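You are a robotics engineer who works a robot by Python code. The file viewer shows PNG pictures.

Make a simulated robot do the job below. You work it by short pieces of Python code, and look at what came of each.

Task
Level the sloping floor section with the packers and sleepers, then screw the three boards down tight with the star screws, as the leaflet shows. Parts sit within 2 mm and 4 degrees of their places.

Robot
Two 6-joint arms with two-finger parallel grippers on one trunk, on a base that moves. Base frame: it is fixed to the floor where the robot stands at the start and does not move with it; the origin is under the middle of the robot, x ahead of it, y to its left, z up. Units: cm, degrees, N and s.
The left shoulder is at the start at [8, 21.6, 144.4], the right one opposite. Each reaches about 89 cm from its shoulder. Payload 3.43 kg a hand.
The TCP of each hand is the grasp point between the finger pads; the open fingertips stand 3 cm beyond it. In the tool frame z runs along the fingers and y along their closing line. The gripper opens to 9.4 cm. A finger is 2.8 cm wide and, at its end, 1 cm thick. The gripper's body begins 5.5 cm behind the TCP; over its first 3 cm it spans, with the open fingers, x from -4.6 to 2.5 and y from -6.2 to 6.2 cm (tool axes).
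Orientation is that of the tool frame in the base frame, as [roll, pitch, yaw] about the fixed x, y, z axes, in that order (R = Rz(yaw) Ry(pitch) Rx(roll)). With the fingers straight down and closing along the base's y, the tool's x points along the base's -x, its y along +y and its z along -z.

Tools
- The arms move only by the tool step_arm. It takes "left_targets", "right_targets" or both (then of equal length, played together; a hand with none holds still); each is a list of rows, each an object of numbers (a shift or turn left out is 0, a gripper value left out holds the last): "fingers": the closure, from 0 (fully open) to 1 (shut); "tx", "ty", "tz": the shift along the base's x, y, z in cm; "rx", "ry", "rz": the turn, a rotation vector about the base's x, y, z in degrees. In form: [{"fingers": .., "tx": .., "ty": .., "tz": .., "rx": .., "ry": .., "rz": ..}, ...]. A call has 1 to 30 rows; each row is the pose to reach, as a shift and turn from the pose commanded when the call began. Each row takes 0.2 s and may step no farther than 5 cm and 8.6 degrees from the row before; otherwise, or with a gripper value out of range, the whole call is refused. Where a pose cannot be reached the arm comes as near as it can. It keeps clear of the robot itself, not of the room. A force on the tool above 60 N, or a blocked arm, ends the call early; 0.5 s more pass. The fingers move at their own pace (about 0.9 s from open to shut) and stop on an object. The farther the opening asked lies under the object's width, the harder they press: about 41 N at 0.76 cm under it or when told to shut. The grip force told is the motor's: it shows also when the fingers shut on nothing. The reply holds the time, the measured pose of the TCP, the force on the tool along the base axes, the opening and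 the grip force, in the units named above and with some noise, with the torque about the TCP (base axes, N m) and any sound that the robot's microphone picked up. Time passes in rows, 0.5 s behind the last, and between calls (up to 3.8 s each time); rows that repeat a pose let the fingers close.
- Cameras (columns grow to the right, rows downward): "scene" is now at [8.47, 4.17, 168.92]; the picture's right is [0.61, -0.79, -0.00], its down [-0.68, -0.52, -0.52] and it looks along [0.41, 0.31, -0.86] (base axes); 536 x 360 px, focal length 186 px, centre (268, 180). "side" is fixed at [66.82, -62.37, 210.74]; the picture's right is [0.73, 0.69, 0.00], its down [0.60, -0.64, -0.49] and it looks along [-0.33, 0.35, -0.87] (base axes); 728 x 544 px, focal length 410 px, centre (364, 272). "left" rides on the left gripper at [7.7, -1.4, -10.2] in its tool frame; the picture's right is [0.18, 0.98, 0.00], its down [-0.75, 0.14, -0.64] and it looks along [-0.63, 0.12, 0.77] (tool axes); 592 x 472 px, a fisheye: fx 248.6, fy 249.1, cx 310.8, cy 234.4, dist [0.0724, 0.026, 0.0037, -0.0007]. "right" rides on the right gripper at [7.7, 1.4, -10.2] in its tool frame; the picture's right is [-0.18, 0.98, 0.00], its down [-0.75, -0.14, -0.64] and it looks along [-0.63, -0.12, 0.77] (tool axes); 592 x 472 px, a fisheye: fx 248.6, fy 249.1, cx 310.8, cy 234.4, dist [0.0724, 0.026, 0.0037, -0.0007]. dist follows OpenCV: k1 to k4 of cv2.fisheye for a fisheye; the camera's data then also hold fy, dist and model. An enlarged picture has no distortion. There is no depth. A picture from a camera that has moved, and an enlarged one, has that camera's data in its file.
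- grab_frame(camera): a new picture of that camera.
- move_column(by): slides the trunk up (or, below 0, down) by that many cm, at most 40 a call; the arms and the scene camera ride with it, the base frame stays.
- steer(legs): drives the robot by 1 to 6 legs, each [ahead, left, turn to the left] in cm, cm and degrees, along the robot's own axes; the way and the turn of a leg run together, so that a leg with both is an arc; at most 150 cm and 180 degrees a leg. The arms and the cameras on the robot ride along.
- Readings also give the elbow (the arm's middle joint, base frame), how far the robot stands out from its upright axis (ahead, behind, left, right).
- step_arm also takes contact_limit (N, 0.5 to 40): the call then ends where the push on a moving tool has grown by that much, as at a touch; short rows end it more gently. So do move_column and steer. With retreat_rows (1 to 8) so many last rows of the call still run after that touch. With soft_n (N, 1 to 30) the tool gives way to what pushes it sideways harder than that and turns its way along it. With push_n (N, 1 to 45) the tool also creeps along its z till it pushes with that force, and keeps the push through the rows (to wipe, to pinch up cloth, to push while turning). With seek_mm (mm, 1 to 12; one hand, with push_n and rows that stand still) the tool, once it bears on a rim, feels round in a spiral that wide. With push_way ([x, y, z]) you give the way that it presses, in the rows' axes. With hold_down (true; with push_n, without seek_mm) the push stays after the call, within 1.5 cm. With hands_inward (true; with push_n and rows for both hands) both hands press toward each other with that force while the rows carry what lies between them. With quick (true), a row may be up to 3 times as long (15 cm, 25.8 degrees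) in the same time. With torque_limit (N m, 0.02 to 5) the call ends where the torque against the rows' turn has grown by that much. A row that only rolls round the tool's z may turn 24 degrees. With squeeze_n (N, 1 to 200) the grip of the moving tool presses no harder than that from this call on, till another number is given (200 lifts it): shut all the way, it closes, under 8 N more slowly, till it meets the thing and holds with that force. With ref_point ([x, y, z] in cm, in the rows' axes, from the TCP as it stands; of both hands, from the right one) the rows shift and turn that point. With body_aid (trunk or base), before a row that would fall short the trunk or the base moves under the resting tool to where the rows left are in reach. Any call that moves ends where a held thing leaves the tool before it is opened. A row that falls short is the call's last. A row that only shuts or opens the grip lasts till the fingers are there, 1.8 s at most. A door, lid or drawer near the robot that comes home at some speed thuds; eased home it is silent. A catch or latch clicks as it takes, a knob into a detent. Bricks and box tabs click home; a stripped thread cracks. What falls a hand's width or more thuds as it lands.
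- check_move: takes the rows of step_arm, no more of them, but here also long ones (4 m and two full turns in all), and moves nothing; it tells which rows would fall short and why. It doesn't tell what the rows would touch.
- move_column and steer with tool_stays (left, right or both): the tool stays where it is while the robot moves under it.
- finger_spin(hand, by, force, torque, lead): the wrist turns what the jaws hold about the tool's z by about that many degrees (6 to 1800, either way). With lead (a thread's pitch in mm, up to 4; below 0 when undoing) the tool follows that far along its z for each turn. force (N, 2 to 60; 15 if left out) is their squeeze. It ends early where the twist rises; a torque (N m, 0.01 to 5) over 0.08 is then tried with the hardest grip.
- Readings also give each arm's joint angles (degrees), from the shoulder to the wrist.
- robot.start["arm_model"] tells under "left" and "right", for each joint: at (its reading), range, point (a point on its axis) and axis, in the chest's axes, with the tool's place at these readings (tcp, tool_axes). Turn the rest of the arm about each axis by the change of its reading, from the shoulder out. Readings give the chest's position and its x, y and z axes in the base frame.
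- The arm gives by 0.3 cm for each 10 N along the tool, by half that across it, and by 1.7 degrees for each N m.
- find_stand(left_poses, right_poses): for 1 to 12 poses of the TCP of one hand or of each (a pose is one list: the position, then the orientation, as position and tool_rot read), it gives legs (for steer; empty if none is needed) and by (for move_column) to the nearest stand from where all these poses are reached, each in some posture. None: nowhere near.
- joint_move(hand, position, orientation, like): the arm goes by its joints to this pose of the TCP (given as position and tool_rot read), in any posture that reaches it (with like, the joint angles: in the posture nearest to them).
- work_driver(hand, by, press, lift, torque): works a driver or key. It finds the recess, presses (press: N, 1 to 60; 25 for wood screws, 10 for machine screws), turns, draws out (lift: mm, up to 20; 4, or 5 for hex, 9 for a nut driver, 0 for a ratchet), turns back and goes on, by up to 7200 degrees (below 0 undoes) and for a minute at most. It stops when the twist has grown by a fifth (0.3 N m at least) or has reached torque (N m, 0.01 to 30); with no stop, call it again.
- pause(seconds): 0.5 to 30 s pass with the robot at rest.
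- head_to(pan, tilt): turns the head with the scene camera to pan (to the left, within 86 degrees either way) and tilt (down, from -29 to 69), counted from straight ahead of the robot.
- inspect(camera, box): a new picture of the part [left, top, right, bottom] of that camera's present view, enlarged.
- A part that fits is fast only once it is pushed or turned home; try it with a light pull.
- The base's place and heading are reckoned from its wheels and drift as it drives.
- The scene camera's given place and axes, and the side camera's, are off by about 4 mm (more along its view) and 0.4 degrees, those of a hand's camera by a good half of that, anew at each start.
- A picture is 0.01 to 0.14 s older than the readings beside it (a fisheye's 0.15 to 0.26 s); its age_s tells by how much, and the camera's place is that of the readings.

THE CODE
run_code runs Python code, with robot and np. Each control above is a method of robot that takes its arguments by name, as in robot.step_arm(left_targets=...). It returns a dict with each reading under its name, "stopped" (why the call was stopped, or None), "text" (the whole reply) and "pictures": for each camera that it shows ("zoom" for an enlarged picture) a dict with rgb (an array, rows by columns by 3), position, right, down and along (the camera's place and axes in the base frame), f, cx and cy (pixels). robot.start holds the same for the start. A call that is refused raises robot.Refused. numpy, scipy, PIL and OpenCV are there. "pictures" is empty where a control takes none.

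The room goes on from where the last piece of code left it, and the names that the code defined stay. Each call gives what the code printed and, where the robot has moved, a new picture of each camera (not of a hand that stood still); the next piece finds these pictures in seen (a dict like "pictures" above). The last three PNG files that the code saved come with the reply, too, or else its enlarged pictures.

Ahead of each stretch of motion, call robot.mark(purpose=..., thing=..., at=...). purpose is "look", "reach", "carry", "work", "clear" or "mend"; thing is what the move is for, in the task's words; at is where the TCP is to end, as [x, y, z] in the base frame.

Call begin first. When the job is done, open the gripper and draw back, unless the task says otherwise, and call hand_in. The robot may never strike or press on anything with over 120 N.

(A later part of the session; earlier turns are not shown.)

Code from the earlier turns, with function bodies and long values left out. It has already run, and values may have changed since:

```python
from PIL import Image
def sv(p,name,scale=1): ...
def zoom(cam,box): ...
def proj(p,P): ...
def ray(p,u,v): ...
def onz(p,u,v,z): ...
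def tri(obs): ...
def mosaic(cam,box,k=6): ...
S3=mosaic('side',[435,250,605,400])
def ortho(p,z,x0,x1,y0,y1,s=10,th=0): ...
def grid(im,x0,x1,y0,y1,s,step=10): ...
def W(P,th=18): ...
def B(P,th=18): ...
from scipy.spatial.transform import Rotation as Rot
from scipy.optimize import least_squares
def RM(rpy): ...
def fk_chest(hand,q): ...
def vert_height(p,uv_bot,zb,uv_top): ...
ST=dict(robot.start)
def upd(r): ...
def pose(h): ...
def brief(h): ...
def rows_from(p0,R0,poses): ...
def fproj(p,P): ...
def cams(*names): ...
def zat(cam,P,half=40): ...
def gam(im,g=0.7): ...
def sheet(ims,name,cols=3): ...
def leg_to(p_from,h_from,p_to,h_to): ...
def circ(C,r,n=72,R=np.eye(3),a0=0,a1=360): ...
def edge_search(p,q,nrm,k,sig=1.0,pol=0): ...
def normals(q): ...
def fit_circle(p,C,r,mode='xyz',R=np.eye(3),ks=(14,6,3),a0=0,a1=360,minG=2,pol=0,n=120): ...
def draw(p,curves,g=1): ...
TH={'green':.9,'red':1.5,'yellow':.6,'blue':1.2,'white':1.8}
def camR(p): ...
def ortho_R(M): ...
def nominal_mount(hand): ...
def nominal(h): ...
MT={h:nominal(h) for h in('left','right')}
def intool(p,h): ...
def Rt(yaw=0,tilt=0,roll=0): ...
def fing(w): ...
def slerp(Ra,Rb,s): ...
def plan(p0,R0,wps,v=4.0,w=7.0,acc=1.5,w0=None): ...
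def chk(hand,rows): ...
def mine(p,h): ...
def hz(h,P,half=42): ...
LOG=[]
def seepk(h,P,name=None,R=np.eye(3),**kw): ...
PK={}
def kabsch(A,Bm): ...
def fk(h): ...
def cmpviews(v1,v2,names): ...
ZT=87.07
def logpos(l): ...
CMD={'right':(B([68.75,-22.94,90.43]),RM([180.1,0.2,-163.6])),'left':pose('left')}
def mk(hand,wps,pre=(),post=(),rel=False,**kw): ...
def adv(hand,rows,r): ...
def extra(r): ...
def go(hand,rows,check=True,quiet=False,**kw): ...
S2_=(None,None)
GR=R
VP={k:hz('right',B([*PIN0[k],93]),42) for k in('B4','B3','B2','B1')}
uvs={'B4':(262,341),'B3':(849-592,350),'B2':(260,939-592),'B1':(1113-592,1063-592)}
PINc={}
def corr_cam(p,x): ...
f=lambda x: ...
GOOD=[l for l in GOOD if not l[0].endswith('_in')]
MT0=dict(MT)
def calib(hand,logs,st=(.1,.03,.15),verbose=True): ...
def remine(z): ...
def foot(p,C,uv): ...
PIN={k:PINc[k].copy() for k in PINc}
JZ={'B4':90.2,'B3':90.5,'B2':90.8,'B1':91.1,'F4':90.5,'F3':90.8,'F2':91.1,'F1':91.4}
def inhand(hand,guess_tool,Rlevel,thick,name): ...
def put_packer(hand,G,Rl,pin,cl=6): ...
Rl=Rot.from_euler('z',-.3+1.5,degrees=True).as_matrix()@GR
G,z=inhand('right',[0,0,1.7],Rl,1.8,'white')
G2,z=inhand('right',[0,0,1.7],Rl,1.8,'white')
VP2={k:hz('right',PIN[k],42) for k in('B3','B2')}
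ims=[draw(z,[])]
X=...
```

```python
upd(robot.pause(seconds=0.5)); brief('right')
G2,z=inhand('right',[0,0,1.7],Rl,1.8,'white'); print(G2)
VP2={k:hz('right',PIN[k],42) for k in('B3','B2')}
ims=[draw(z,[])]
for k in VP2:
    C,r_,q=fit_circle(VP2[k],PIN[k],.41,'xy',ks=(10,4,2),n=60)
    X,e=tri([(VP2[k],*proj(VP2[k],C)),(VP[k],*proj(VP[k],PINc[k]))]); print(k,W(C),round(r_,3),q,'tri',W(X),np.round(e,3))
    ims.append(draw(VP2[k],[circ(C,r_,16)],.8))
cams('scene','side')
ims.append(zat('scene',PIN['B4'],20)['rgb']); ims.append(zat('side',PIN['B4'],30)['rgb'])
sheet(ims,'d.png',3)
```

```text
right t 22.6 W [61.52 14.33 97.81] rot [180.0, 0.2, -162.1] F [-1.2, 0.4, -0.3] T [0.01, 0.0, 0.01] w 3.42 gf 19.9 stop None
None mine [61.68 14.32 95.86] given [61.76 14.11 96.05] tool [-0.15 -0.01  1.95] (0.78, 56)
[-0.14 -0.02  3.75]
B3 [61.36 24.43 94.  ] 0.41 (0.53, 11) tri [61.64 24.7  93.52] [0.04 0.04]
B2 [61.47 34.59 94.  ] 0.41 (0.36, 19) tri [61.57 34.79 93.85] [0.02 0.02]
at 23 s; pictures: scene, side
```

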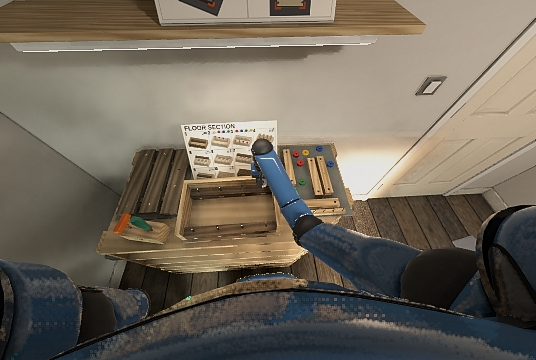

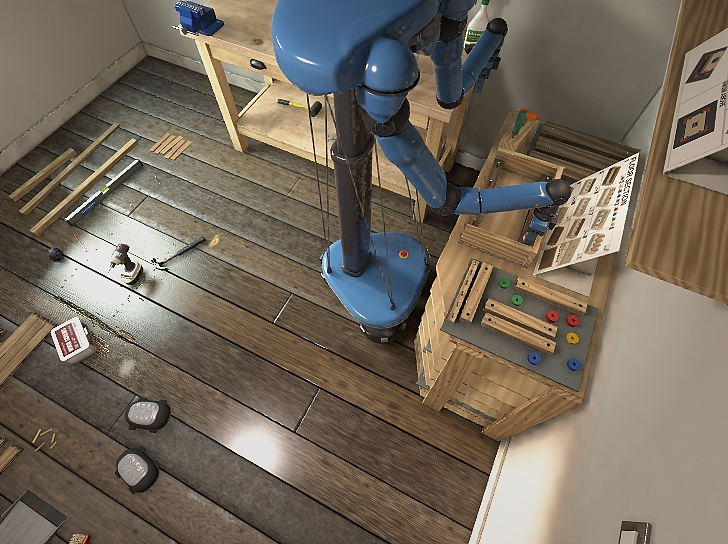

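View /workdir/runs/start0/d.png

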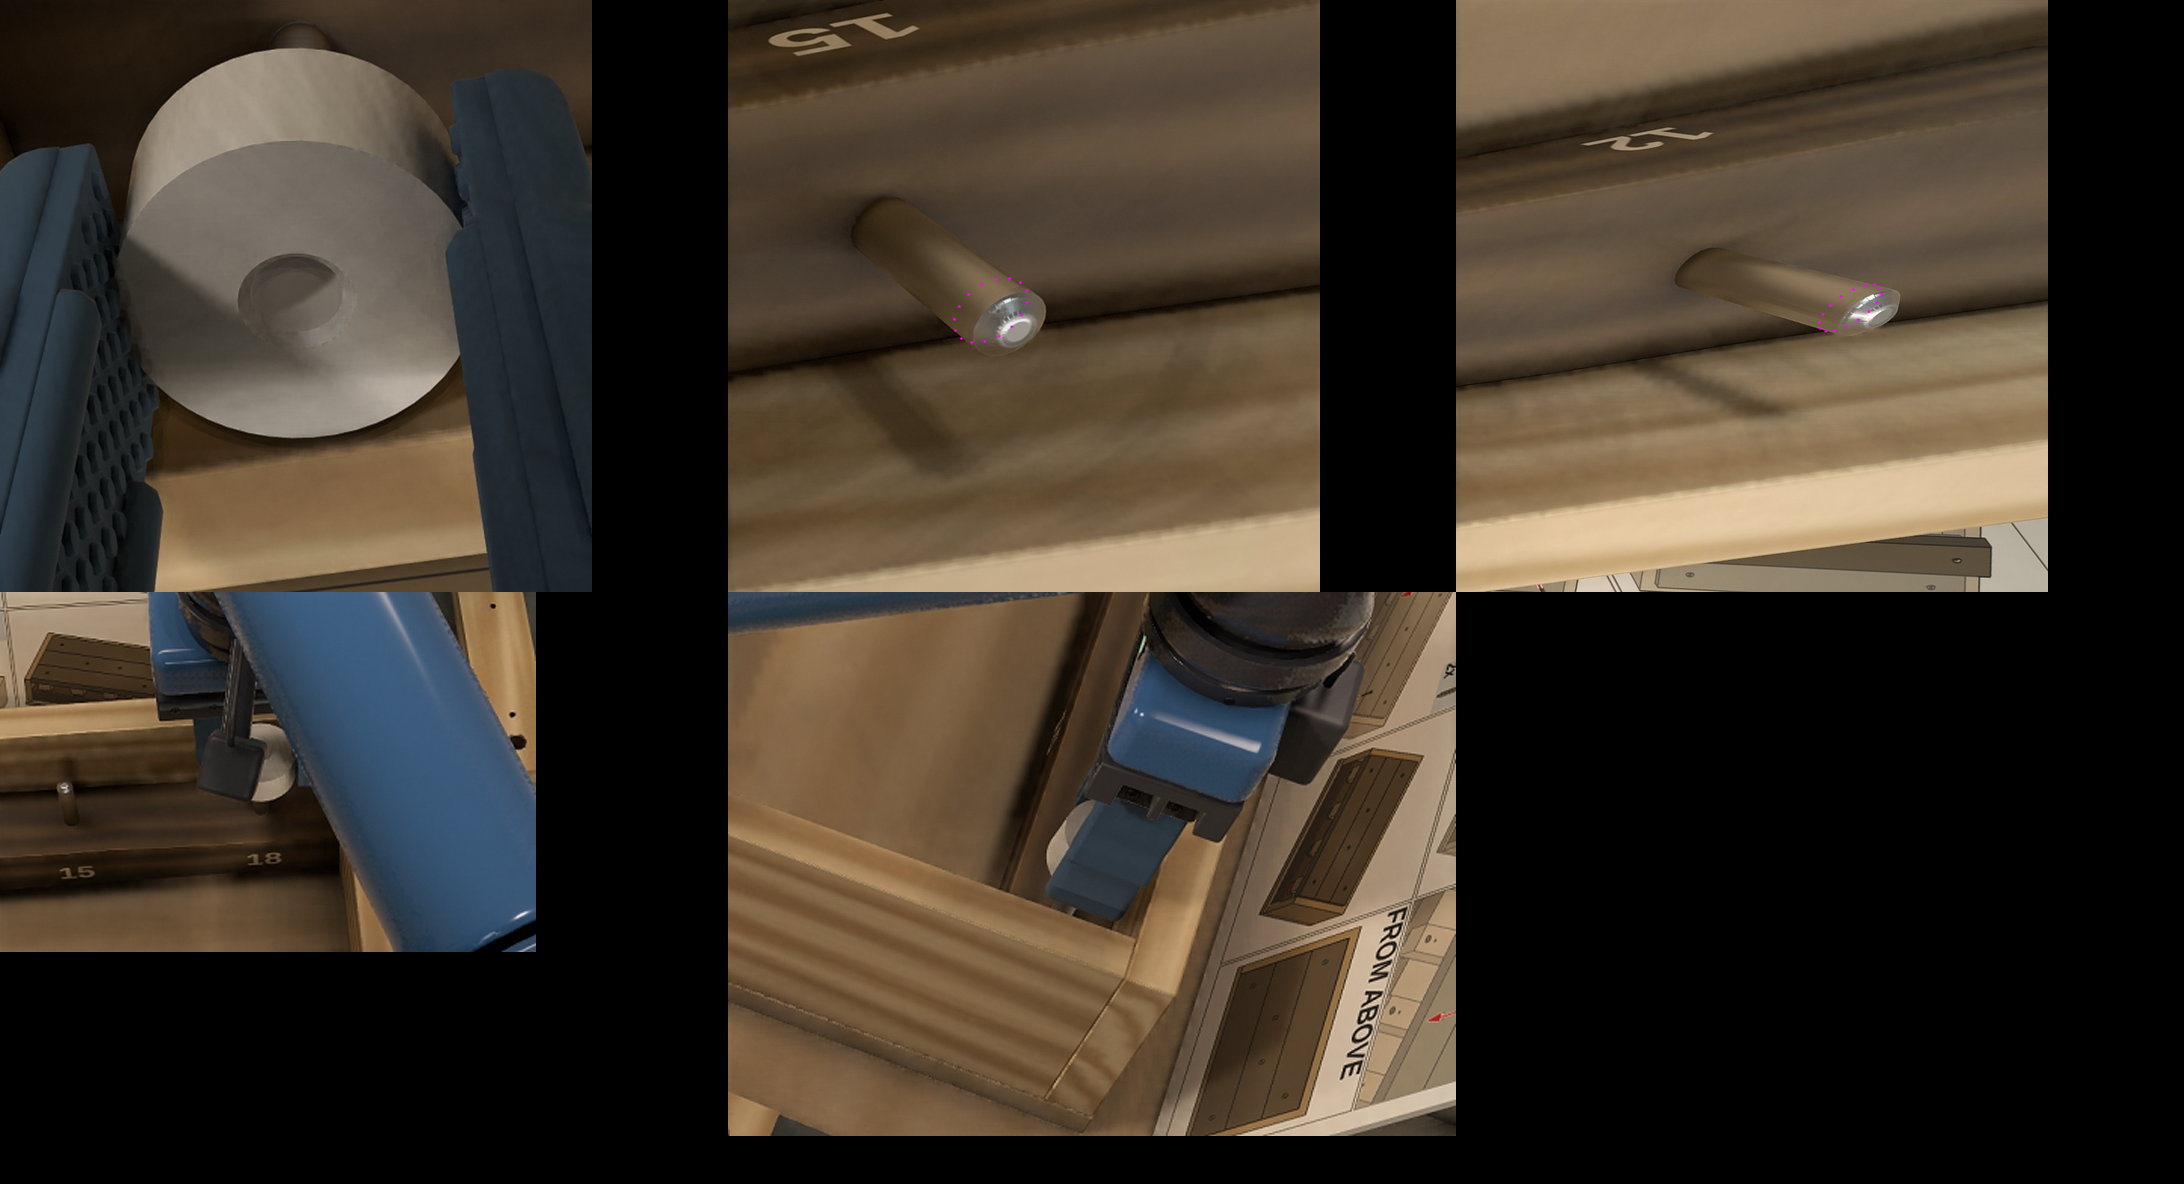

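```python
for k,uv in [('B3',(1009-728,321)),('B2',(1869-1456,312))]:
    C,r_,q=fit_circle(VP2[k],onz(VP2[k],*uv,94.4),.4,'xyr',ks=(4,3,2),n=60)
    X,e=tri([(VP2[k],*proj(VP2[k],C)),(VP[k],*proj(VP[k],PINc[k]))]); print(k,W(C),round(r_,3),q,'tri',W(X),np.round(e,3))
for zz in (94.35,94.5):
  for k in VP: print(zz,k,W(onz(VP[k],*proj(VP[k],PINc[k]),zz)))
def fit_packer(p,C,R0,thick,ks=(12,5,3),n=120):
    """top rim and near bottom rim, free tilt"""
    C=np.array(C,float); R=R0.copy()
    for k in ks:
        d=R.T@(p['position']-C); az=np.degrees(np.arctan2(d[1],d[0]))
        def curves(C,R): return [circ(C,1.8,n,R),circ(C-R[:,2]*thick,1.8,40,R,az-50,az+50)]
        Es=[]
        for c in curves(C,R):
            q=proj(p,c);nr=normals(q);E,G=edge_search(p,q,nr,k);Es.append((E,nr,G>2))
        def un(x): return C+x[:3],R@Rot.from_rotvec([x[3],x[4],0],degrees=True).as_matrix()
        f=lambda x:np.concatenate([np.sum((proj(p,c)-E)*nr,1)[m] for c,(E,nr,m) in zip(curves(*un(x)),Es)])
        s=least_squares(f,np.zeros(5),loss='cauchy',f_scale=max(.4,k/8),x_scale=[.1,.1,.1,1,1]); C,R=un(s.x)
    return C,R,(round(float(np.median(np.abs(s.fun))),2),int((np.abs(s.fun)<1).sum()))
p,R=pose('right')
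C,Rn,q=fit_packer(z,p+R@[0,0,1.68],np.eye(3),1.8); print(W(C),W(Rn[:,2]).round(3).tolist(),q,'bottom',W(C-1.8*Rn[:,2]),'tool',R.T@(C-p))
```

```text
B3 [61.36 24.45 94.4 ] 0.4 (0.14, 50) tri [61.09 24.06 94.95] [0.05 0.05]
B2 [61.41 34.45 94.4 ] 0.406 (0.3, 44) tri [61.15 33.73 94.91] [0.03 0.03]
94.35 B4 [61.3  14.3  94.35]
94.35 B3 [61.36 24.29 94.35]
94.35 B2 [61.4  34.27 94.35]
94.35 B1 [61.45 44.25 94.35]
94.5 B4 [61.24 14.32 94.5 ]
94.5 B3 [61.3  24.22 94.5 ]
94.5 B2 [61.34 34.12 94.5 ]
94.5 B1 [61.39 44.02 94.5 ]
[61.5  14.36 96.15] [0.043, -0.009, 0.999] (0.12, 132) bottom [61.42 14.37 94.35] tool [0.03 0.03 1.66]
at 23 s; pictures: none, as the robot has not moved
```

```python
n0=len(LOG)
for nm in ('green1','green2','red1'): seepk('right',PK[nm],nm)
for l in GOOD[-3:]: print(l[0],W(logpos(l)))
print(ST['right_joint angles'])
Image.new('RGB',(8,8)).save('a.png')
```

```text
green1 mine [59.38 -1.4  88.03] given [59.35 -1.59 88.23] tool [  2.15 -15.73   9.77] (0.08, 120)
green2 mine [65.01 -5.8  88.05] given [64.95 -6.02 88.23] tool [ -3.49 -20.13   9.77] (0.08, 120)
red1 mine [76.7  -6.81 88.76] given [76.65 -7.09 88.89] tool [-15.19 -21.11   9.1 ] (0.07, 53)
green1 [59.39 -1.53 87.91]
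green2 [65.01 -5.95 87.93]
red1 [76.75 -7.01 88.61]
[-22.0, 25.7, 0.0, 79.9, 0.0, -105.4, 22.1]
at 23 s; pictures: a.png
```

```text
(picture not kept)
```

```python
def align_up(n):
    n=n/np.linalg.norm(n); ax=np.cross(n,[0,0,1.]); s=np.linalg.norm(ax)
    return Rot.from_rotvec(ax/max(s,1e-9)*np.arcsin(min(s,1))).as_matrix()
p,R=pose('right'); G=R.T@(C-1.8*Rn[:,2]-p); Rl=align_up(Rn[:,2])@R
P=B([61.31,14.43,0]); at=lambda z:np.r_[P[:2],z]-Rl@G
robot.mark(purpose='carry',thing='white packer',at=at(90.6).tolist())
go('right',mk('right',[(at(94.3),Rl,.1),(at(90.3),Rl)],v=1.0,rel=True),contact_limit=12,soft_n=2)
p,R=pose('right'); print('packer bottom',W(p+R@G))
```

```text
right t 24.7 W [61.28 14.2  94.22] rot [-179.8, 3.2, -162.1] F [-0.8, 0.1, 8.5] T [-0.09, 0.03, 0.05] w 3.42 gf 19.4 stop None
   err [ 0.03 -0.19  0.43] [ 0.31 -0.43  0.  ]
packer bottom [61.36 14.23 90.76]
at 25 s; pictures: scene, right, side
```

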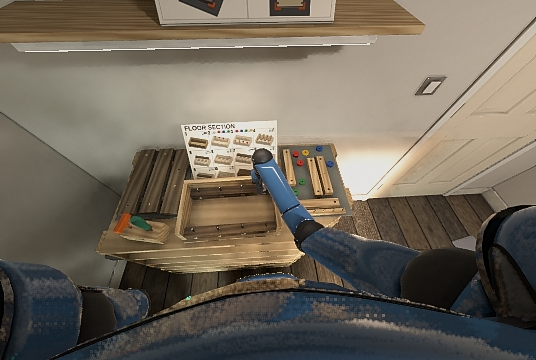

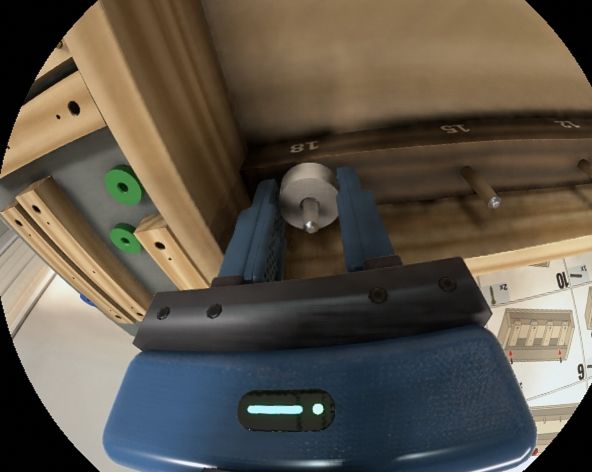

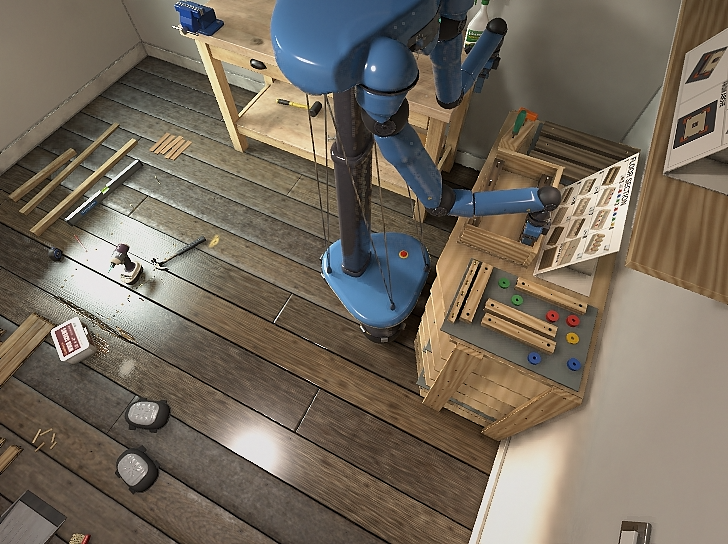

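```python
p,R=pose('right')
z=hz('right',p+R@[0,0,1.0],50)
C,Rn,q=fit_packer(z,p+R@[0,0,1.68],np.eye(3),1.8); print(W(C),W(Rn[:,2]).round(3).tolist(),q,'tool',R.T@(C-p))
def fit_pin(z,C,r=.4,mode='xyz',span=25):
    # coarse search of the rim, then a fit
    best=None; q0=proj(z,circ(C,r,40)); nr=normals(q0); edge_search(z,q0,nr,1)
    im=z['_f'].mean(-1); gy,gx=np.gradient(im)
    for dx in range(-span,span+1):
        for dy in range(-span,span+1):
            q=q0+[dx,dy]; ii=np.clip(np.round(q[:,1]-.5).astype(int),0,im.shape[0]-1);jj=np.clip(np.round(q[:,0]-.5).astype(int),0,im.shape[1]-1)
            sc=np.minimum(np.abs(gx[ii,jj]*nr[:,0]+gy[ii,jj]*nr[:,1]),4).sum()
            if best is None or sc>best[0]: best=(sc,dx,dy)
    C0=onz(z,*(proj(z,C)+best[1:]),C[2])
    return fit_circle(z,C0,r,mode,ks=(3,2,2),n=60)
Cp,_,q=fit_pin(z,np.r_[C[:2],94.4]); print('pin',W(Cp),q)
z3=hz('right',B([61.36,24.3,94.4])); C3,_,q=fit_pin(z3,B([61.36,24.3,94.4])); print('B3',W(C3),q)
sheet([draw(z,[circ(C,1.8,36,Rn),circ(Cp,.4,16)],.8),draw(z3,[circ(C3,.4,16)],.8)],'a.png')
```

```text
[61.35 14.22 92.55] [-0.01, -0.002, 1.0] (0.12, 119) tool [0.02 0.03 1.67]
pin [61.32 14.26 94.44] (0.1, 44)
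B3 [61.33 24.25 94.49] (0.24, 49)
at 25 s; pictures: a.png
```

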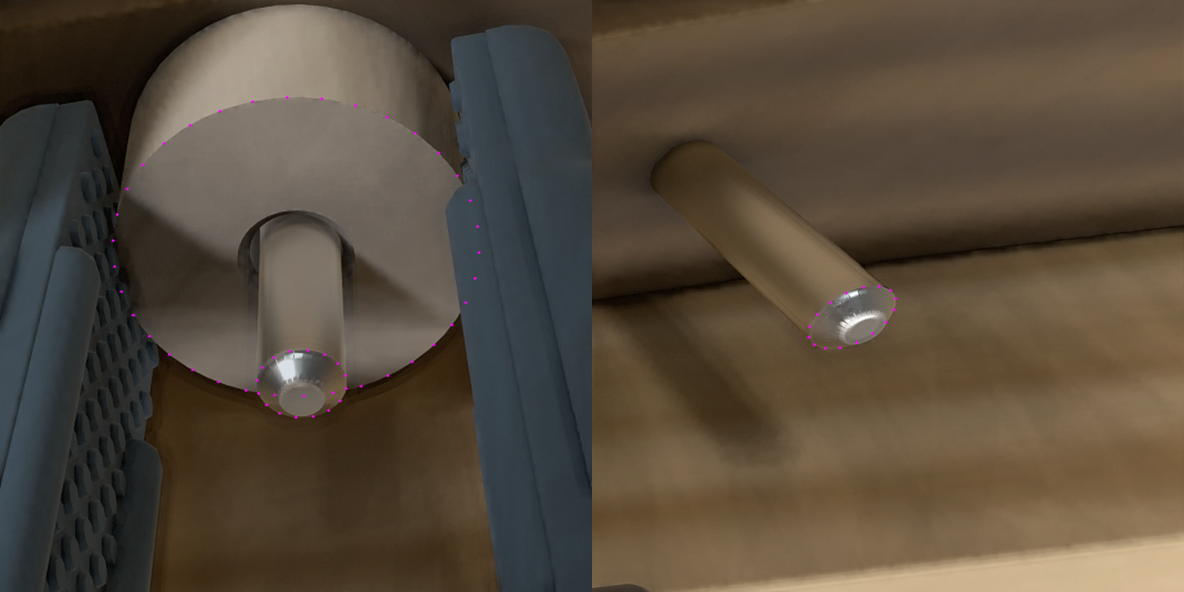

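```python
for i,k in enumerate(['B4','B3','B2','B1']):
    PIN[k]=B([61.30+.05*i,14.28+10*i,94.4]); PIN['F'+k[1]]=B([42.40+.05*i,14.375+10*i,94.4])
    JZ[k]=90.7+.3*i; JZ['F'+k[1]]=91.0+.3*i
def tcp_of(T,R): return np.asarray(T,float)-3*R[:,2]
def pick_pose(C,yaw,tilt,x0,c,dz=0):
    R=Rt(yaw,tilt); fw=Rt(yaw)@[-1,0,0]
    T=np.r_[C[:2],ZT+c+1.4*np.sin(np.radians(tilt))+dz]+fw*x0*np.cos(np.radians(tilt))
    return tcp_of(T,R),R
def column(by,**kw):
    z0=ST['chest position'][2]
    r=upd(robot.move_column(by=by,**kw)); extra(r)
    stays=kw.get('tool_stays')
    for h in('left','right'):
        if stays not in(h,'both'): CMD[h]=(CMD[h][0]+[0,0,by],CMD[h][1])
        print(h,W(pose(h)[0]),'err',W(pose(h)[0]-CMD[h][0]),ST[h+'_ft_force'])
    print('chest',ST['chest position'])
p,R=pose('right'); CMD['right']=(p-[0,0,.35],R)
robot.mark(purpose='clear',thing='white packer',at=(p+[0,0,9]).tolist())
go('right',[dict(fingers=fing(4.5))],quiet=True)
ph,Rh=pick_pose(PK['red2'],0,17,0.2,.3,3.6+11)
rows=mk('right',[(p+[0,0,9.5],R,4),(B([68,0,104.5]),Rt(0,10),8),(ph,Rh,0,4.6)])
robot.mark(purpose='reach',thing='red packer',at=(ph-[0,0,14.6]).tolist())
go('right',rows)
column(-11)
PK['red2'],z=seepk('right',PK['red2'],'red2')
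```

```text
right t 29.1 W [ 82.37  -5.62 105.08] rot [-179.7, 16.3, -161.6] F [0.2, -0.4, -0.8] T [0.05, 0.02, -0.03] w 4.53 gf 0.1 stop None
   err [-0.04  0.14 -0.17] [-0.29  0.7   0.31]
left [23.87 81.19 89.15] err [-0.03  0.02  0.11] [0.1, 0.1, 0.1]
right [82.38 -5.61 94.04] err [-0.03  0.15 -0.21] [0.4, -0.1, 0.3]
chest [1.03, 18.0, 133.19]
red2 mine [83.06 -5.78 88.47] given [82.94 -5.87 88.67] tool [ 0.93 -0.15  5.54] (0.21, 115)
at 31 s; pictures: scene, right, left, side, 274_zoom.png
```

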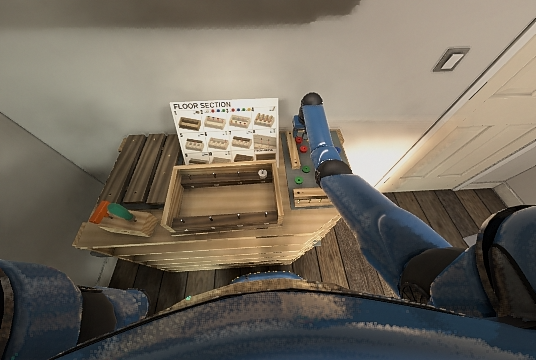

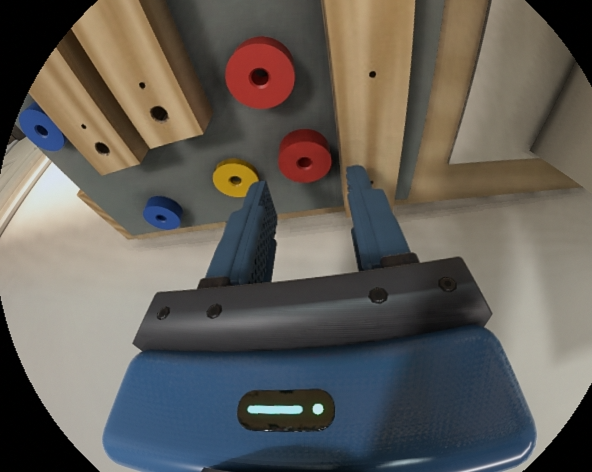

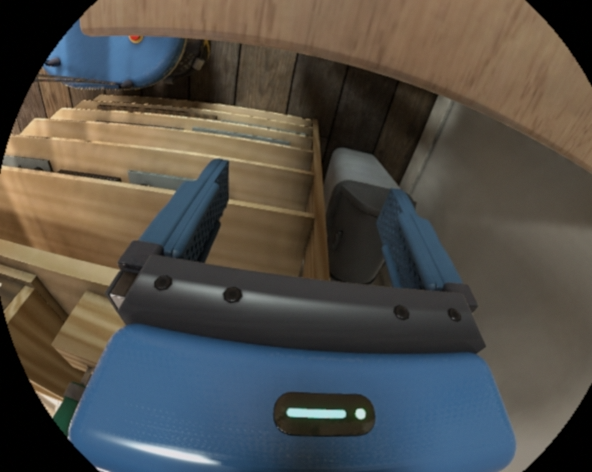

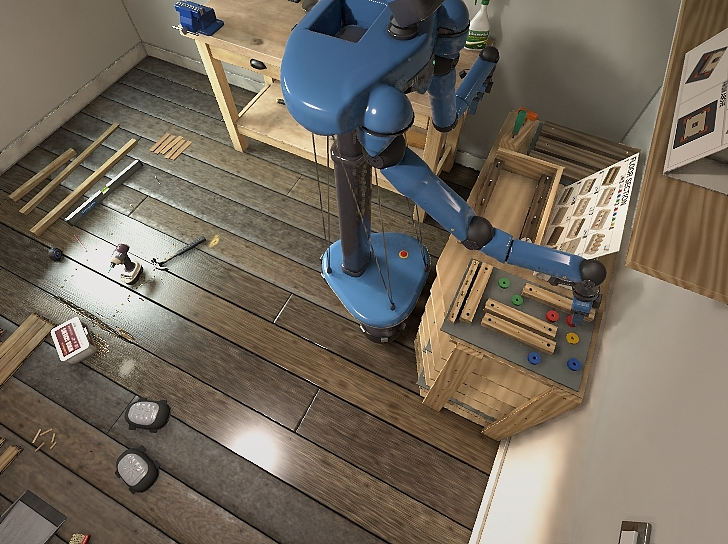

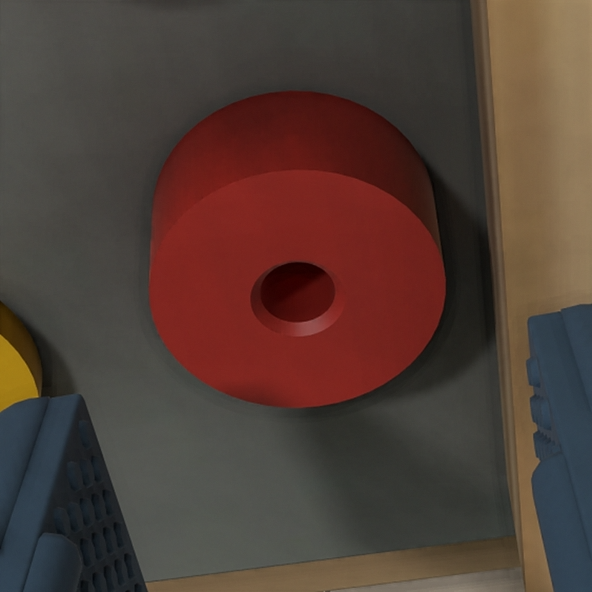

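```python
def seepk2(h,P,thick,name=None,Rn=np.eye(3),log=True):
    z=hz(h,P,50); C,_,q0=fit_circle(z,P,1.8,R=Rn,ks=(40,20,8,3))
    C2,R2,q=fit_packer(z,C,Rn,thick,ks=(6,3))
    if name and log: LOG.append((name,z['tcp'],z['given'],camR(z).T@(C2-z['position'])))
    print(name,W(C),q0,'free',W(C2),'tilt',np.degrees(W(R2[:,2])[:2]),q,'tool',z['tcp'][1].T@(C2-z['tcp'][0]))
    return C2,R2,z
PK['yellow']=B([84.6,-11.5,87.7]);PK['blue2']=B([86.6,-19.9,88.3])
for nm in ('red2','red1','yellow','blue2','blue1'):
    C,Rn,z=seepk2('right',PK[nm],TH[nm.rstrip('12')],nm)
    if nm in('yellow','blue2','red2'): PK[nm]=C
Image.new('RGB',(8,8)).save('a.png')
```

```text
red2 [83.05 -5.78 88.48] (0.22, 115) free [83.07 -5.78 88.45] tilt [-0.35 -0.2 ] (0.09, 154) tool [ 0.92 -0.16  5.56]
red1 [76.75 -6.96 88.44] (0.13, 118) free [76.76 -6.96 88.43] tilt [-0.31 -0.14] (0.1, 156) tool [ 6.99 -1.32  3.79]
yellow [ 84.28 -11.47  87.57] (0.21, 98) free [ 84.3  -11.49  87.55] tilt [-0.29 -0.12] (0.1, 135) tool [ 0.02 -5.86  6.79]
blue2 [ 86.19 -19.93  88.15] (0.2, 111) free [ 86.21 -19.95  88.13] tilt [-0.3  -0.15] (0.06, 151) tool [ -1.94 -14.33   6.79]
blue1 [ 74.76 -23.1   88.1 ] (0.15, 65) free [ 74.77 -23.17  88.06] tilt [-0.28 -0.15] (0.09, 96) tool [  9.06 -17.52   3.62]
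at 31 s; pictures: a.png
```

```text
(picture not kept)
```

```python
HOLD={}
def grab_packer(nm,yaw,tilt,x0,c,sq=22,cl=None):
    pg,Rg=pick_pose(PK[nm],yaw,tilt,x0,c)
    robot.mark(purpose='reach',thing=nm.rstrip('12')+' packer',at=pg.tolist())
    if cl: 
        go('right',mk('right',[(pg,Rg)],v=1.0,rel=True),contact_limit=cl)
        go('right',[dict(fingers=1.0)],squeeze_n=sq)
    else: go('right',mk('right',[(pg,Rg)],v=1.5,rel=True,post=(None,0)),squeeze_n=sq)
    p,R=pose('right'); t=TH[nm.rstrip('12')]
    HOLD.update(nm=nm,t=t,R=R,yaw=yaw,tilt=tilt,G=R.T@(np.r_[PK[nm][:2],ZT]-p)); HOLD['G'][1]=0.02
def carry_packer(pin,via):
    p,R=pose('right'); G=HOLD['G']; Rl=Rot.from_euler('z',-.3-HOLD['yaw'],degrees=True).as_matrix()@HOLD['R']; HOLD['Rl']=Rl
    P=PIN[pin]; at=lambda z,du=0:np.r_[P[:2],z]-Rl@G+B([du,0,0])
    robot.mark(purpose='carry',thing=HOLD['nm'].rstrip('12')+' packer',at=at(JZ[pin]).tolist())
    wps=[(p+[0,0,7],R,4)]+[(B(v_[:3])-Rt(0,v_[3])@G,Rt(0,v_[3]),8) for v_ in via]+[(at(99.3,-.8),Rl,3),(at(95.3),Rl)]
    rows=mk('right',wps,post=S2_); print(len(rows),'rows'); go('right',rows)
def reg_pins(h,names,show=True,span=25):
    ob=[];ims=[]
    for k in names:
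        z=hz(h,PIN[k],42); C,_,q=fit_pin(z,PIN[k],span=span); print('  ',k,W(C-PIN[k]),q); ims.append(draw(z,[circ(C,.4,16)],.8))
        if q[1]>=35: ob.append((k,C,z['position']))
    def f(x):
        out=[x/.25]
        for k,C,o in ob:
            L=np.linalg.norm(C-o);d=(C-o)/L;e=PIN[k]+x-C;ea=e@d; out.append((e-ea*d)/(.0012*L)+ea*d/(.015*L))
        return np.concatenate(out)
    s=least_squares(f,np.zeros(3)); print('pin shift',W(s.x),'res',np.abs(s.fun).max().round(1))
    return s.x,ims
def look_hold(pin,names):
    p,R=pose('right'); Rn=R@HOLD['Rl'].T
    C,Rn,z=seepk2('right',p+R@HOLD['G']+Rn[:,2]*HOLD['t'],HOLD['t'],None,Rn)
    HOLD['G']=R.T@(C-Rn[:,2]*HOLD['t']-p); HOLD['Rl']=align_up(Rn[:,2])@R
    d,ims=reg_pins('right',names); HOLD['d']=d
    print('miss now',W(p+R@HOLD['G']-PIN[pin]-d))
    sheet([draw(z,[circ(C,1.8,36,Rn)],.8)]+ims,'a.png',3)
grab_packer('red2',0,17,0.2,.3)
carry_packer('B3',[(70,-1,98.5,17),(60.5,12,99.8,17)])
look_hold('B3',['B4','B2'])
```

```text
right t 34.3 W [82.38 -5.8  91.55] rot [179.8, 17.3, -162.1] F [-1.1, -1.2, 13.8] T [-0.06, 0.12, 0.04] w 0.0 gf 31.2 stop None
   err [-0.04  0.13  0.69] [-0.   0.2  0.1]
18 rows
Traceback (most recent call last):
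  File "code44", line 38, in <module>
    carry_packer('B3',[(70,-1,98.5,17),(60.5,12,99.8,17)])
    ~~~~~~~~~~~~^^^^^^^^^^^^^^^^^^^^^^^^^^^^^^^^^^^^^^^^^^
  File "code44", line 17, in carry_packer
    rows=mk('right',wps,post=S2_); print(len(rows),'rows'); go('right',rows)
                                                            ~~^^^^^^^^^^^^^^
  File "code32", line 18, in go
    if 'every row is in reach' not in t: raise RuntimeError(t)
                                         ^^^^^^^^^^^^^^^^^^^^^
RuntimeError: right hand would fall short: row 8, 9, 10, 11, 12, 13 (row 8: joint 5 at its end (1 is at the shoulder); short by 3.1 cm and 0.0 degrees; another posture of the arm reaches the last pose; with body_aid the robot looks for a place from which the rows are in reach)
at 34 s; pictures: scene, right, side
```

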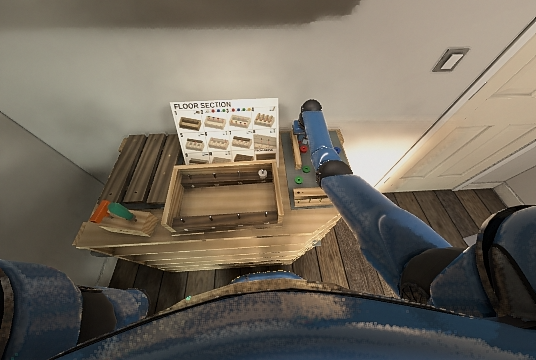

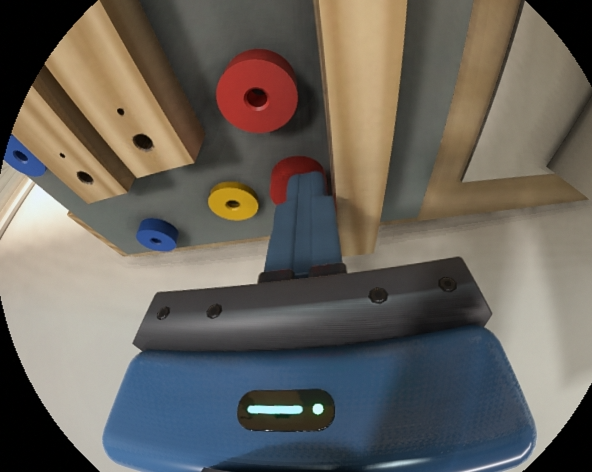

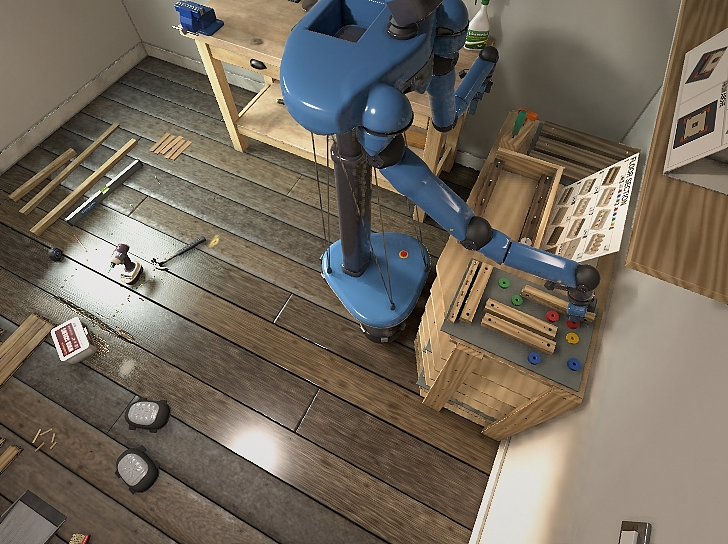

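```python
pg,Rg=pick_pose(PK['red2'],0,17,.2,.3); print(W(pg))
C,Rn,z=seepk2('right',PK['red2'],1.5,None)
for nm in ('red1','yellow','blue2'): seepk2('right',PK[nm],TH[nm.rstrip('12')],None)
p,R=pose('right')
box=np.array([[x,0,zz] for x in(-1.4,1.4) for zz in np.arange(1,3.01,.25)]+[[x,0,3] for x in np.arange(-1.4,1.41,.2)])@R.T+p
cams('side'); zs_=zat('side',PK['red2'],25)
sheet([draw(z,[circ(C,1.8,36,Rn),box],.8),zs_['rgb']],'a.png')
```

```text
[82.39 -5.78 90.65]
None [85.71 -6.   85.95] (1.02, 14) free [85.84 -6.02 85.82] tilt [0.02 1.27] (0.56, 24) tool [-1.6  -0.24  6.51]
None [76.8  -6.98 88.4 ] (0.2, 117) free [76.8  -6.99 88.39] tilt [-0.21 -0.26] (0.12, 154) tool [ 6.27 -1.2   1.35]
None [ 84.34 -11.48  87.51] (0.24, 119) free [ 84.35 -11.49  87.5 ] tilt [-0.18 -0.27] (0.1, 156) tool [-0.69 -5.7   4.43]
None [ 86.3  -19.97  88.06] (0.23, 116) free [ 86.29 -19.96  88.06] tilt [-0.18 -0.24] (0.05, 157) tool [ -2.72 -14.16   4.45]
at 34 s; pictures: a.png
```

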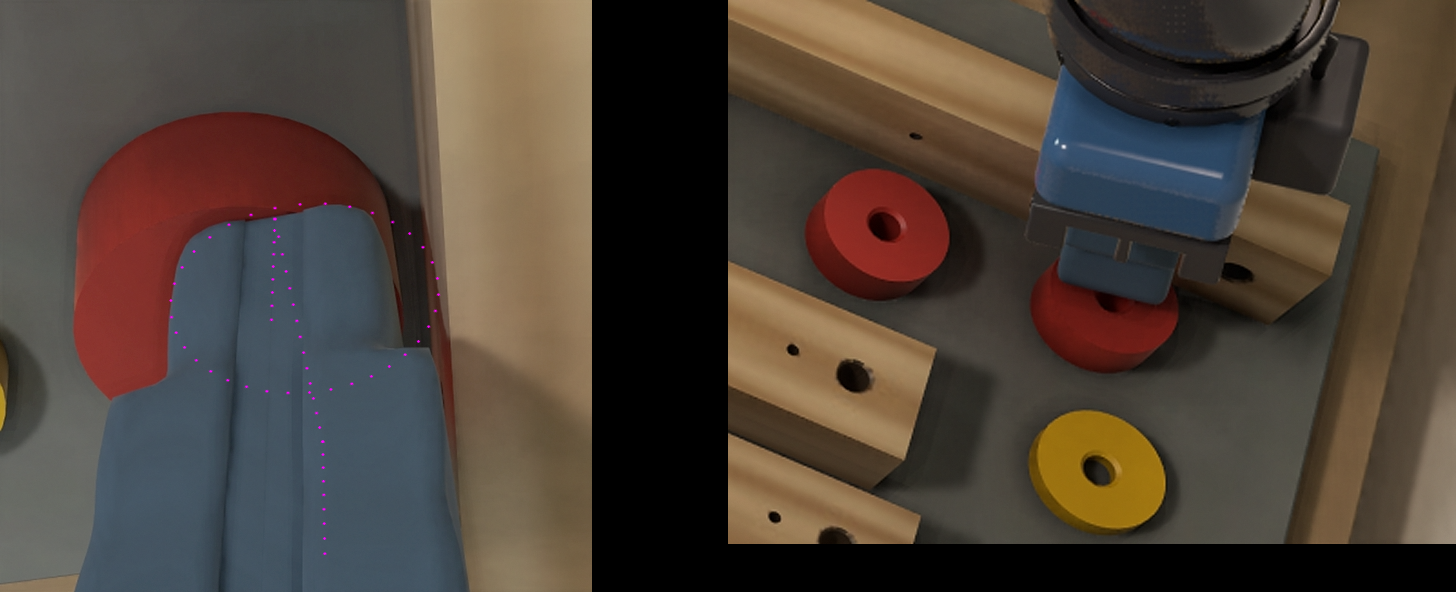

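```python
for uv in [(431,5),(448,330),(465,590)]: print('A edge',W(onz(z,*uv,89.42)))
zo=seen['right']
S3b=mosaic('side',[435,250,605,400])
a=S3['rgb'].astype(float);b=S3b['rgb'].astype(float)
mix=np.stack([a.mean(-1),b.mean(-1),b.mean(-1)],-1).astype(np.uint8)
Image.fromarray(mix[100:620,440:1022]).resize((1164,1040)).save('a.png')
C,r_,q=fit_circle(z,B([83.07,-6.1,86.9]),1.8,'xy',a0=150,a1=270,ks=(30,10,3)); print('red2 bottom',W(C),q)
import os; print(sorted(os.listdir('.'))[-12:])
```

```text
A edge [78.96 -4.02 89.42]
A edge [82.71 -4.22 89.42]
A edge [87.76 -4.45 89.42]
red2 bottom [83.4  -6.49 86.9 ] (0.17, 120)
['.link', '.mark', '.new', '.shown', 'a.png', 'b.png', 'c.png', 'd.png', 'now.json', 'pics', 'printed.txt']
at 34 s; pictures: a.png
```

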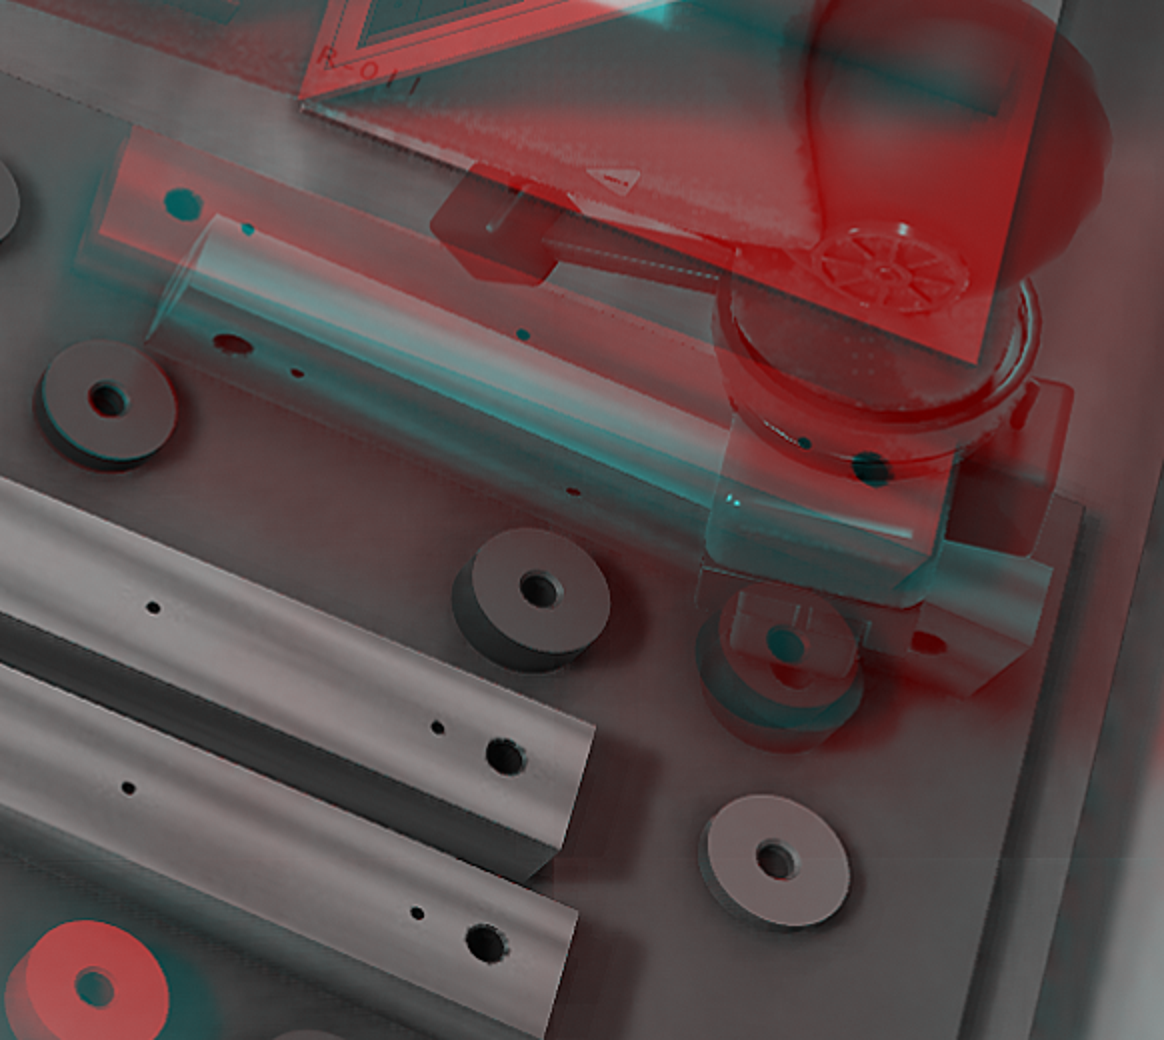

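```python
p,R=pose('right'); CMD['right']=(B([82.39,-5.9,90.86]),R)
R1=Rt(-2,10); T=B([72,-5.6,93.2])
robot.mark(purpose='mend',thing='sleeper that rolled onto its side',at=tcp_of(T,R1).tolist())
go('right',mk('right',[(p+[0,0,5],R,3),(tcp_of(T,R1),R1)],v=3,post=S2_))
VA={k:hz('right',B(P),55) for k,P in [('n',[64.5,-2.5,89.5]),('m',[74.7,-3,89.5])]}
for nm in ('green1','green2','red1'): seepk2('right',PK[nm],TH[nm.rstrip('12')],None)
cams('side'); SA=mosaic('side',[505,270,600,335])
sheet([VA['n']['rgb'],VA['m']['rgb'],SA['rgb']],'a.png')
```

```text
right t 36.3 W [71.39 -5.43 96.12] rot [-179.8, 10.0, -164.0] F [-0.7, -0.7, 0.2] T [0.01, -0.02, 0.02] w 0.0 gf 31.3 stop None
   err [-0.09  0.16 -0.03] [-0.2   0.01 -0.03]
numpy/_core/fromnumeric.py:3860: RuntimeWarning: Mean of empty slice.
  return _methods._mean(a, axis=axis, dtype=dtype,
numpy/_core/_methods.py:144: RuntimeWarning: invalid value encountered in scalar divide
  ret = ret.dtype.type(ret / rcount)
None [59.38 -1.48 87.93] (nan, 0) free [59.38 -1.48 87.93] tilt [0. 0.] (nan, 0) tool [13.37  3.54  5.95]
None [64.95 -6.   88.02] (0.08, 119) free [64.95 -6.   88.02] tilt [-0.2  -0.07] (0.1, 153) tool [ 7.72 -0.77  6.87]
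None [76.16 -6.5  88.41] (0.45, 14) free [76.15 -6.5  88.39] tilt [ 4.93 -1.53] (0.57, 16) tool [-3.39 -0.87  8.45]
at 36 s; pictures: scene, right, side, a.png
```

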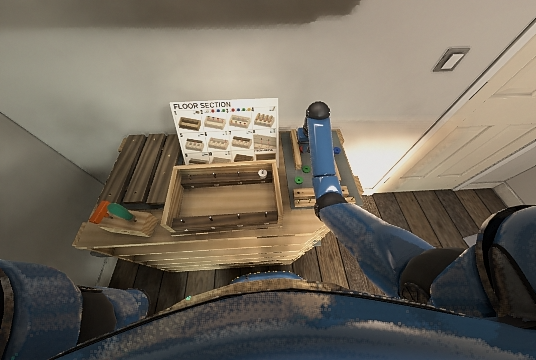

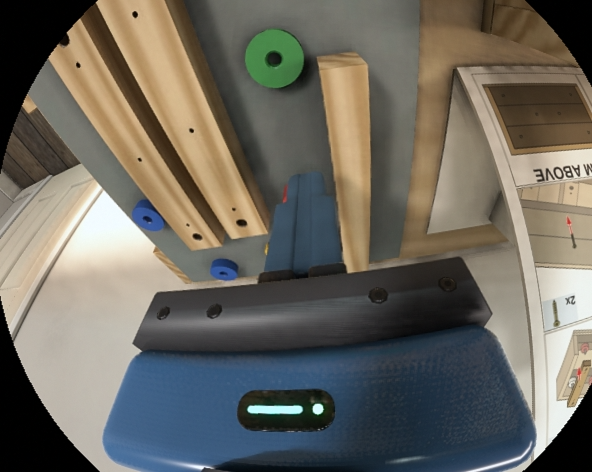

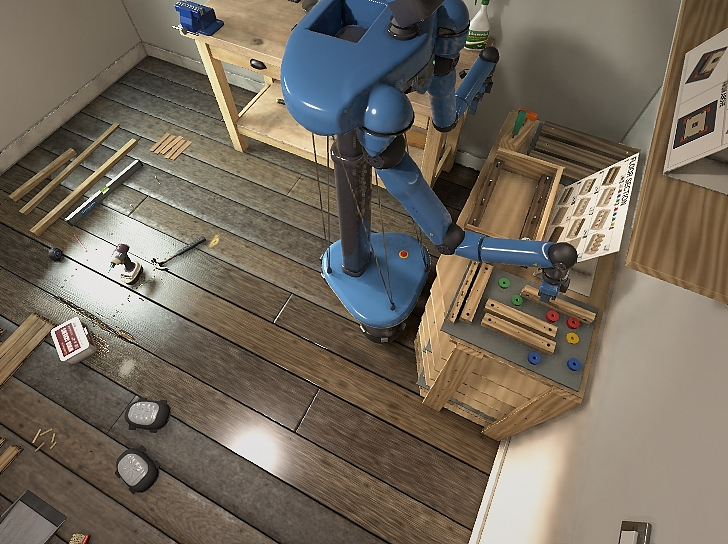

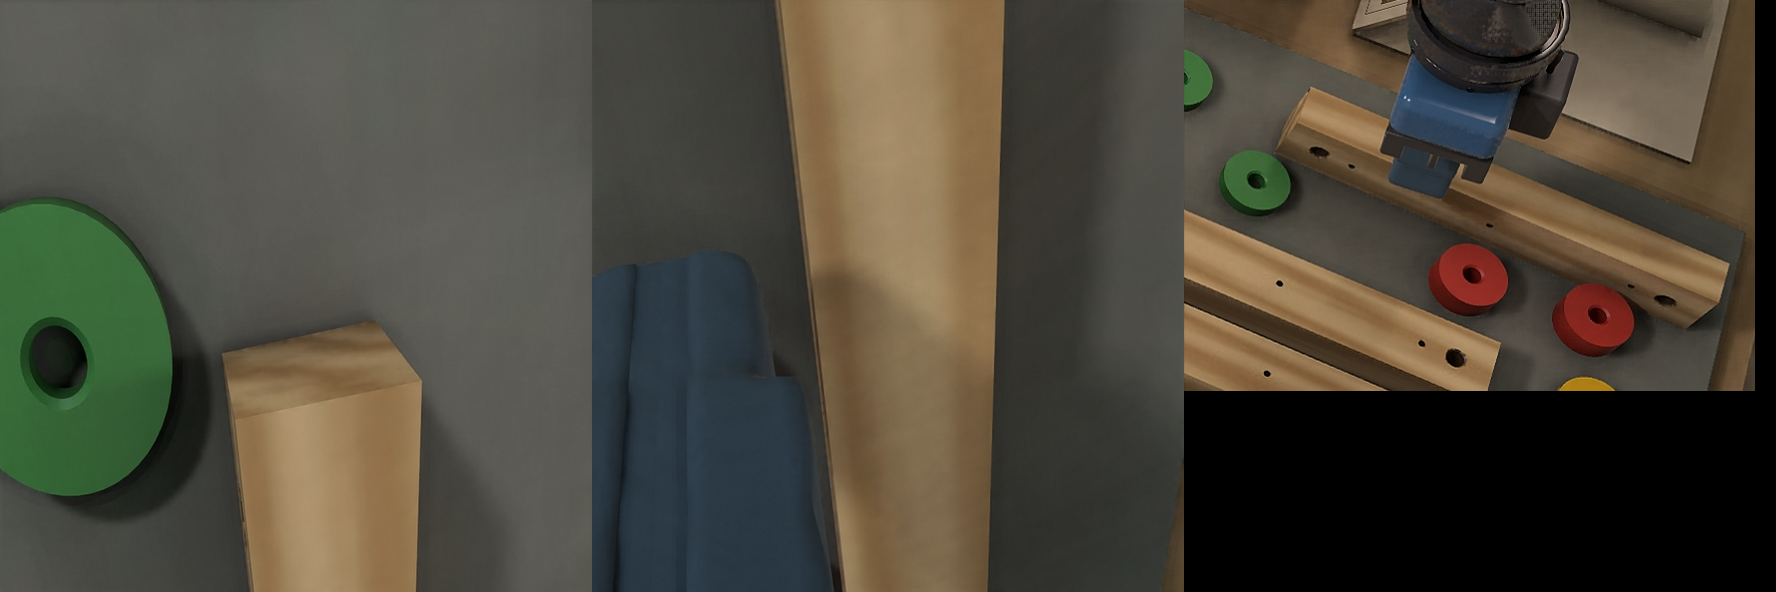

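```python
zt=87.1+3.8
for k,uv in [('n',(237,419)),('n',(421,381)),('m',(782-592,2)),('m',(815-592,300)),('m',(845-592,588)),('m',(1003-592,2)),('m',(988-592,588))]:
    print(k,W(onz(VA[k],*uv,zt)))
for uv in [(222,353),(375,321)]: print('bottom',W(onz(VA['n'],*uv,87.1)))
print('tray edge',W(onz(VA['m'],1175-592,500,87.1)))
```

```text
n [65.55 -3.41 90.9 ]
n [65.67 -0.95 90.9 ]
m [68.84 -3.59 90.9 ]
m [73.07 -3.8  90.9 ]
m [79.54 -4.15 90.9 ]
m [69.41 -1.14 90.9 ]
m [80.18 -1.64 90.9 ]
bottom [65.55 -3.44 87.1 ]
bottom [65.69 -0.94 87.1 ]
tray edge [83.12  2.89 87.1 ]
at 36 s; pictures: none, as the robot has not moved
```

```python
R1=Rt(-2.9,0); pv=-1.32
wps=[(tcp_of(B([73.3,-5.45,89.8]),R1),R1,.4)]
for a in np.arange(133,82,-10):
    wps.append((tcp_of(B([73.35,pv+4.1*np.cos(np.radians(a))-.75,87.1+4.1*np.sin(np.radians(a))-.3]),R1),R1,.3))
robot.mark(purpose='mend',thing='sleeper that rolled onto its side',at=wps[-1][0].tolist())
rows=mk('right',wps,v=1.0,w=3); print(len(rows))
go('right',rows,contact_limit=8)
cams('side'); SA=mosaic('side',[505,270,600,335]); sv(SA,'a.png',1.5)
```

```text
9
right t 39.9 W [73.29 -1.46 93.71] rot [179.8, -0.4, -165.1] F [-0.5, -0.5, 0.3] T [0.01, -0.01, 0.01] w 0.0 gf 31.8 stop None
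   err [-0.06  0.11 -0.16] [ 0.22  0.39 -0.2 ]
at 40 s; pictures: scene, right, side, a.png
```

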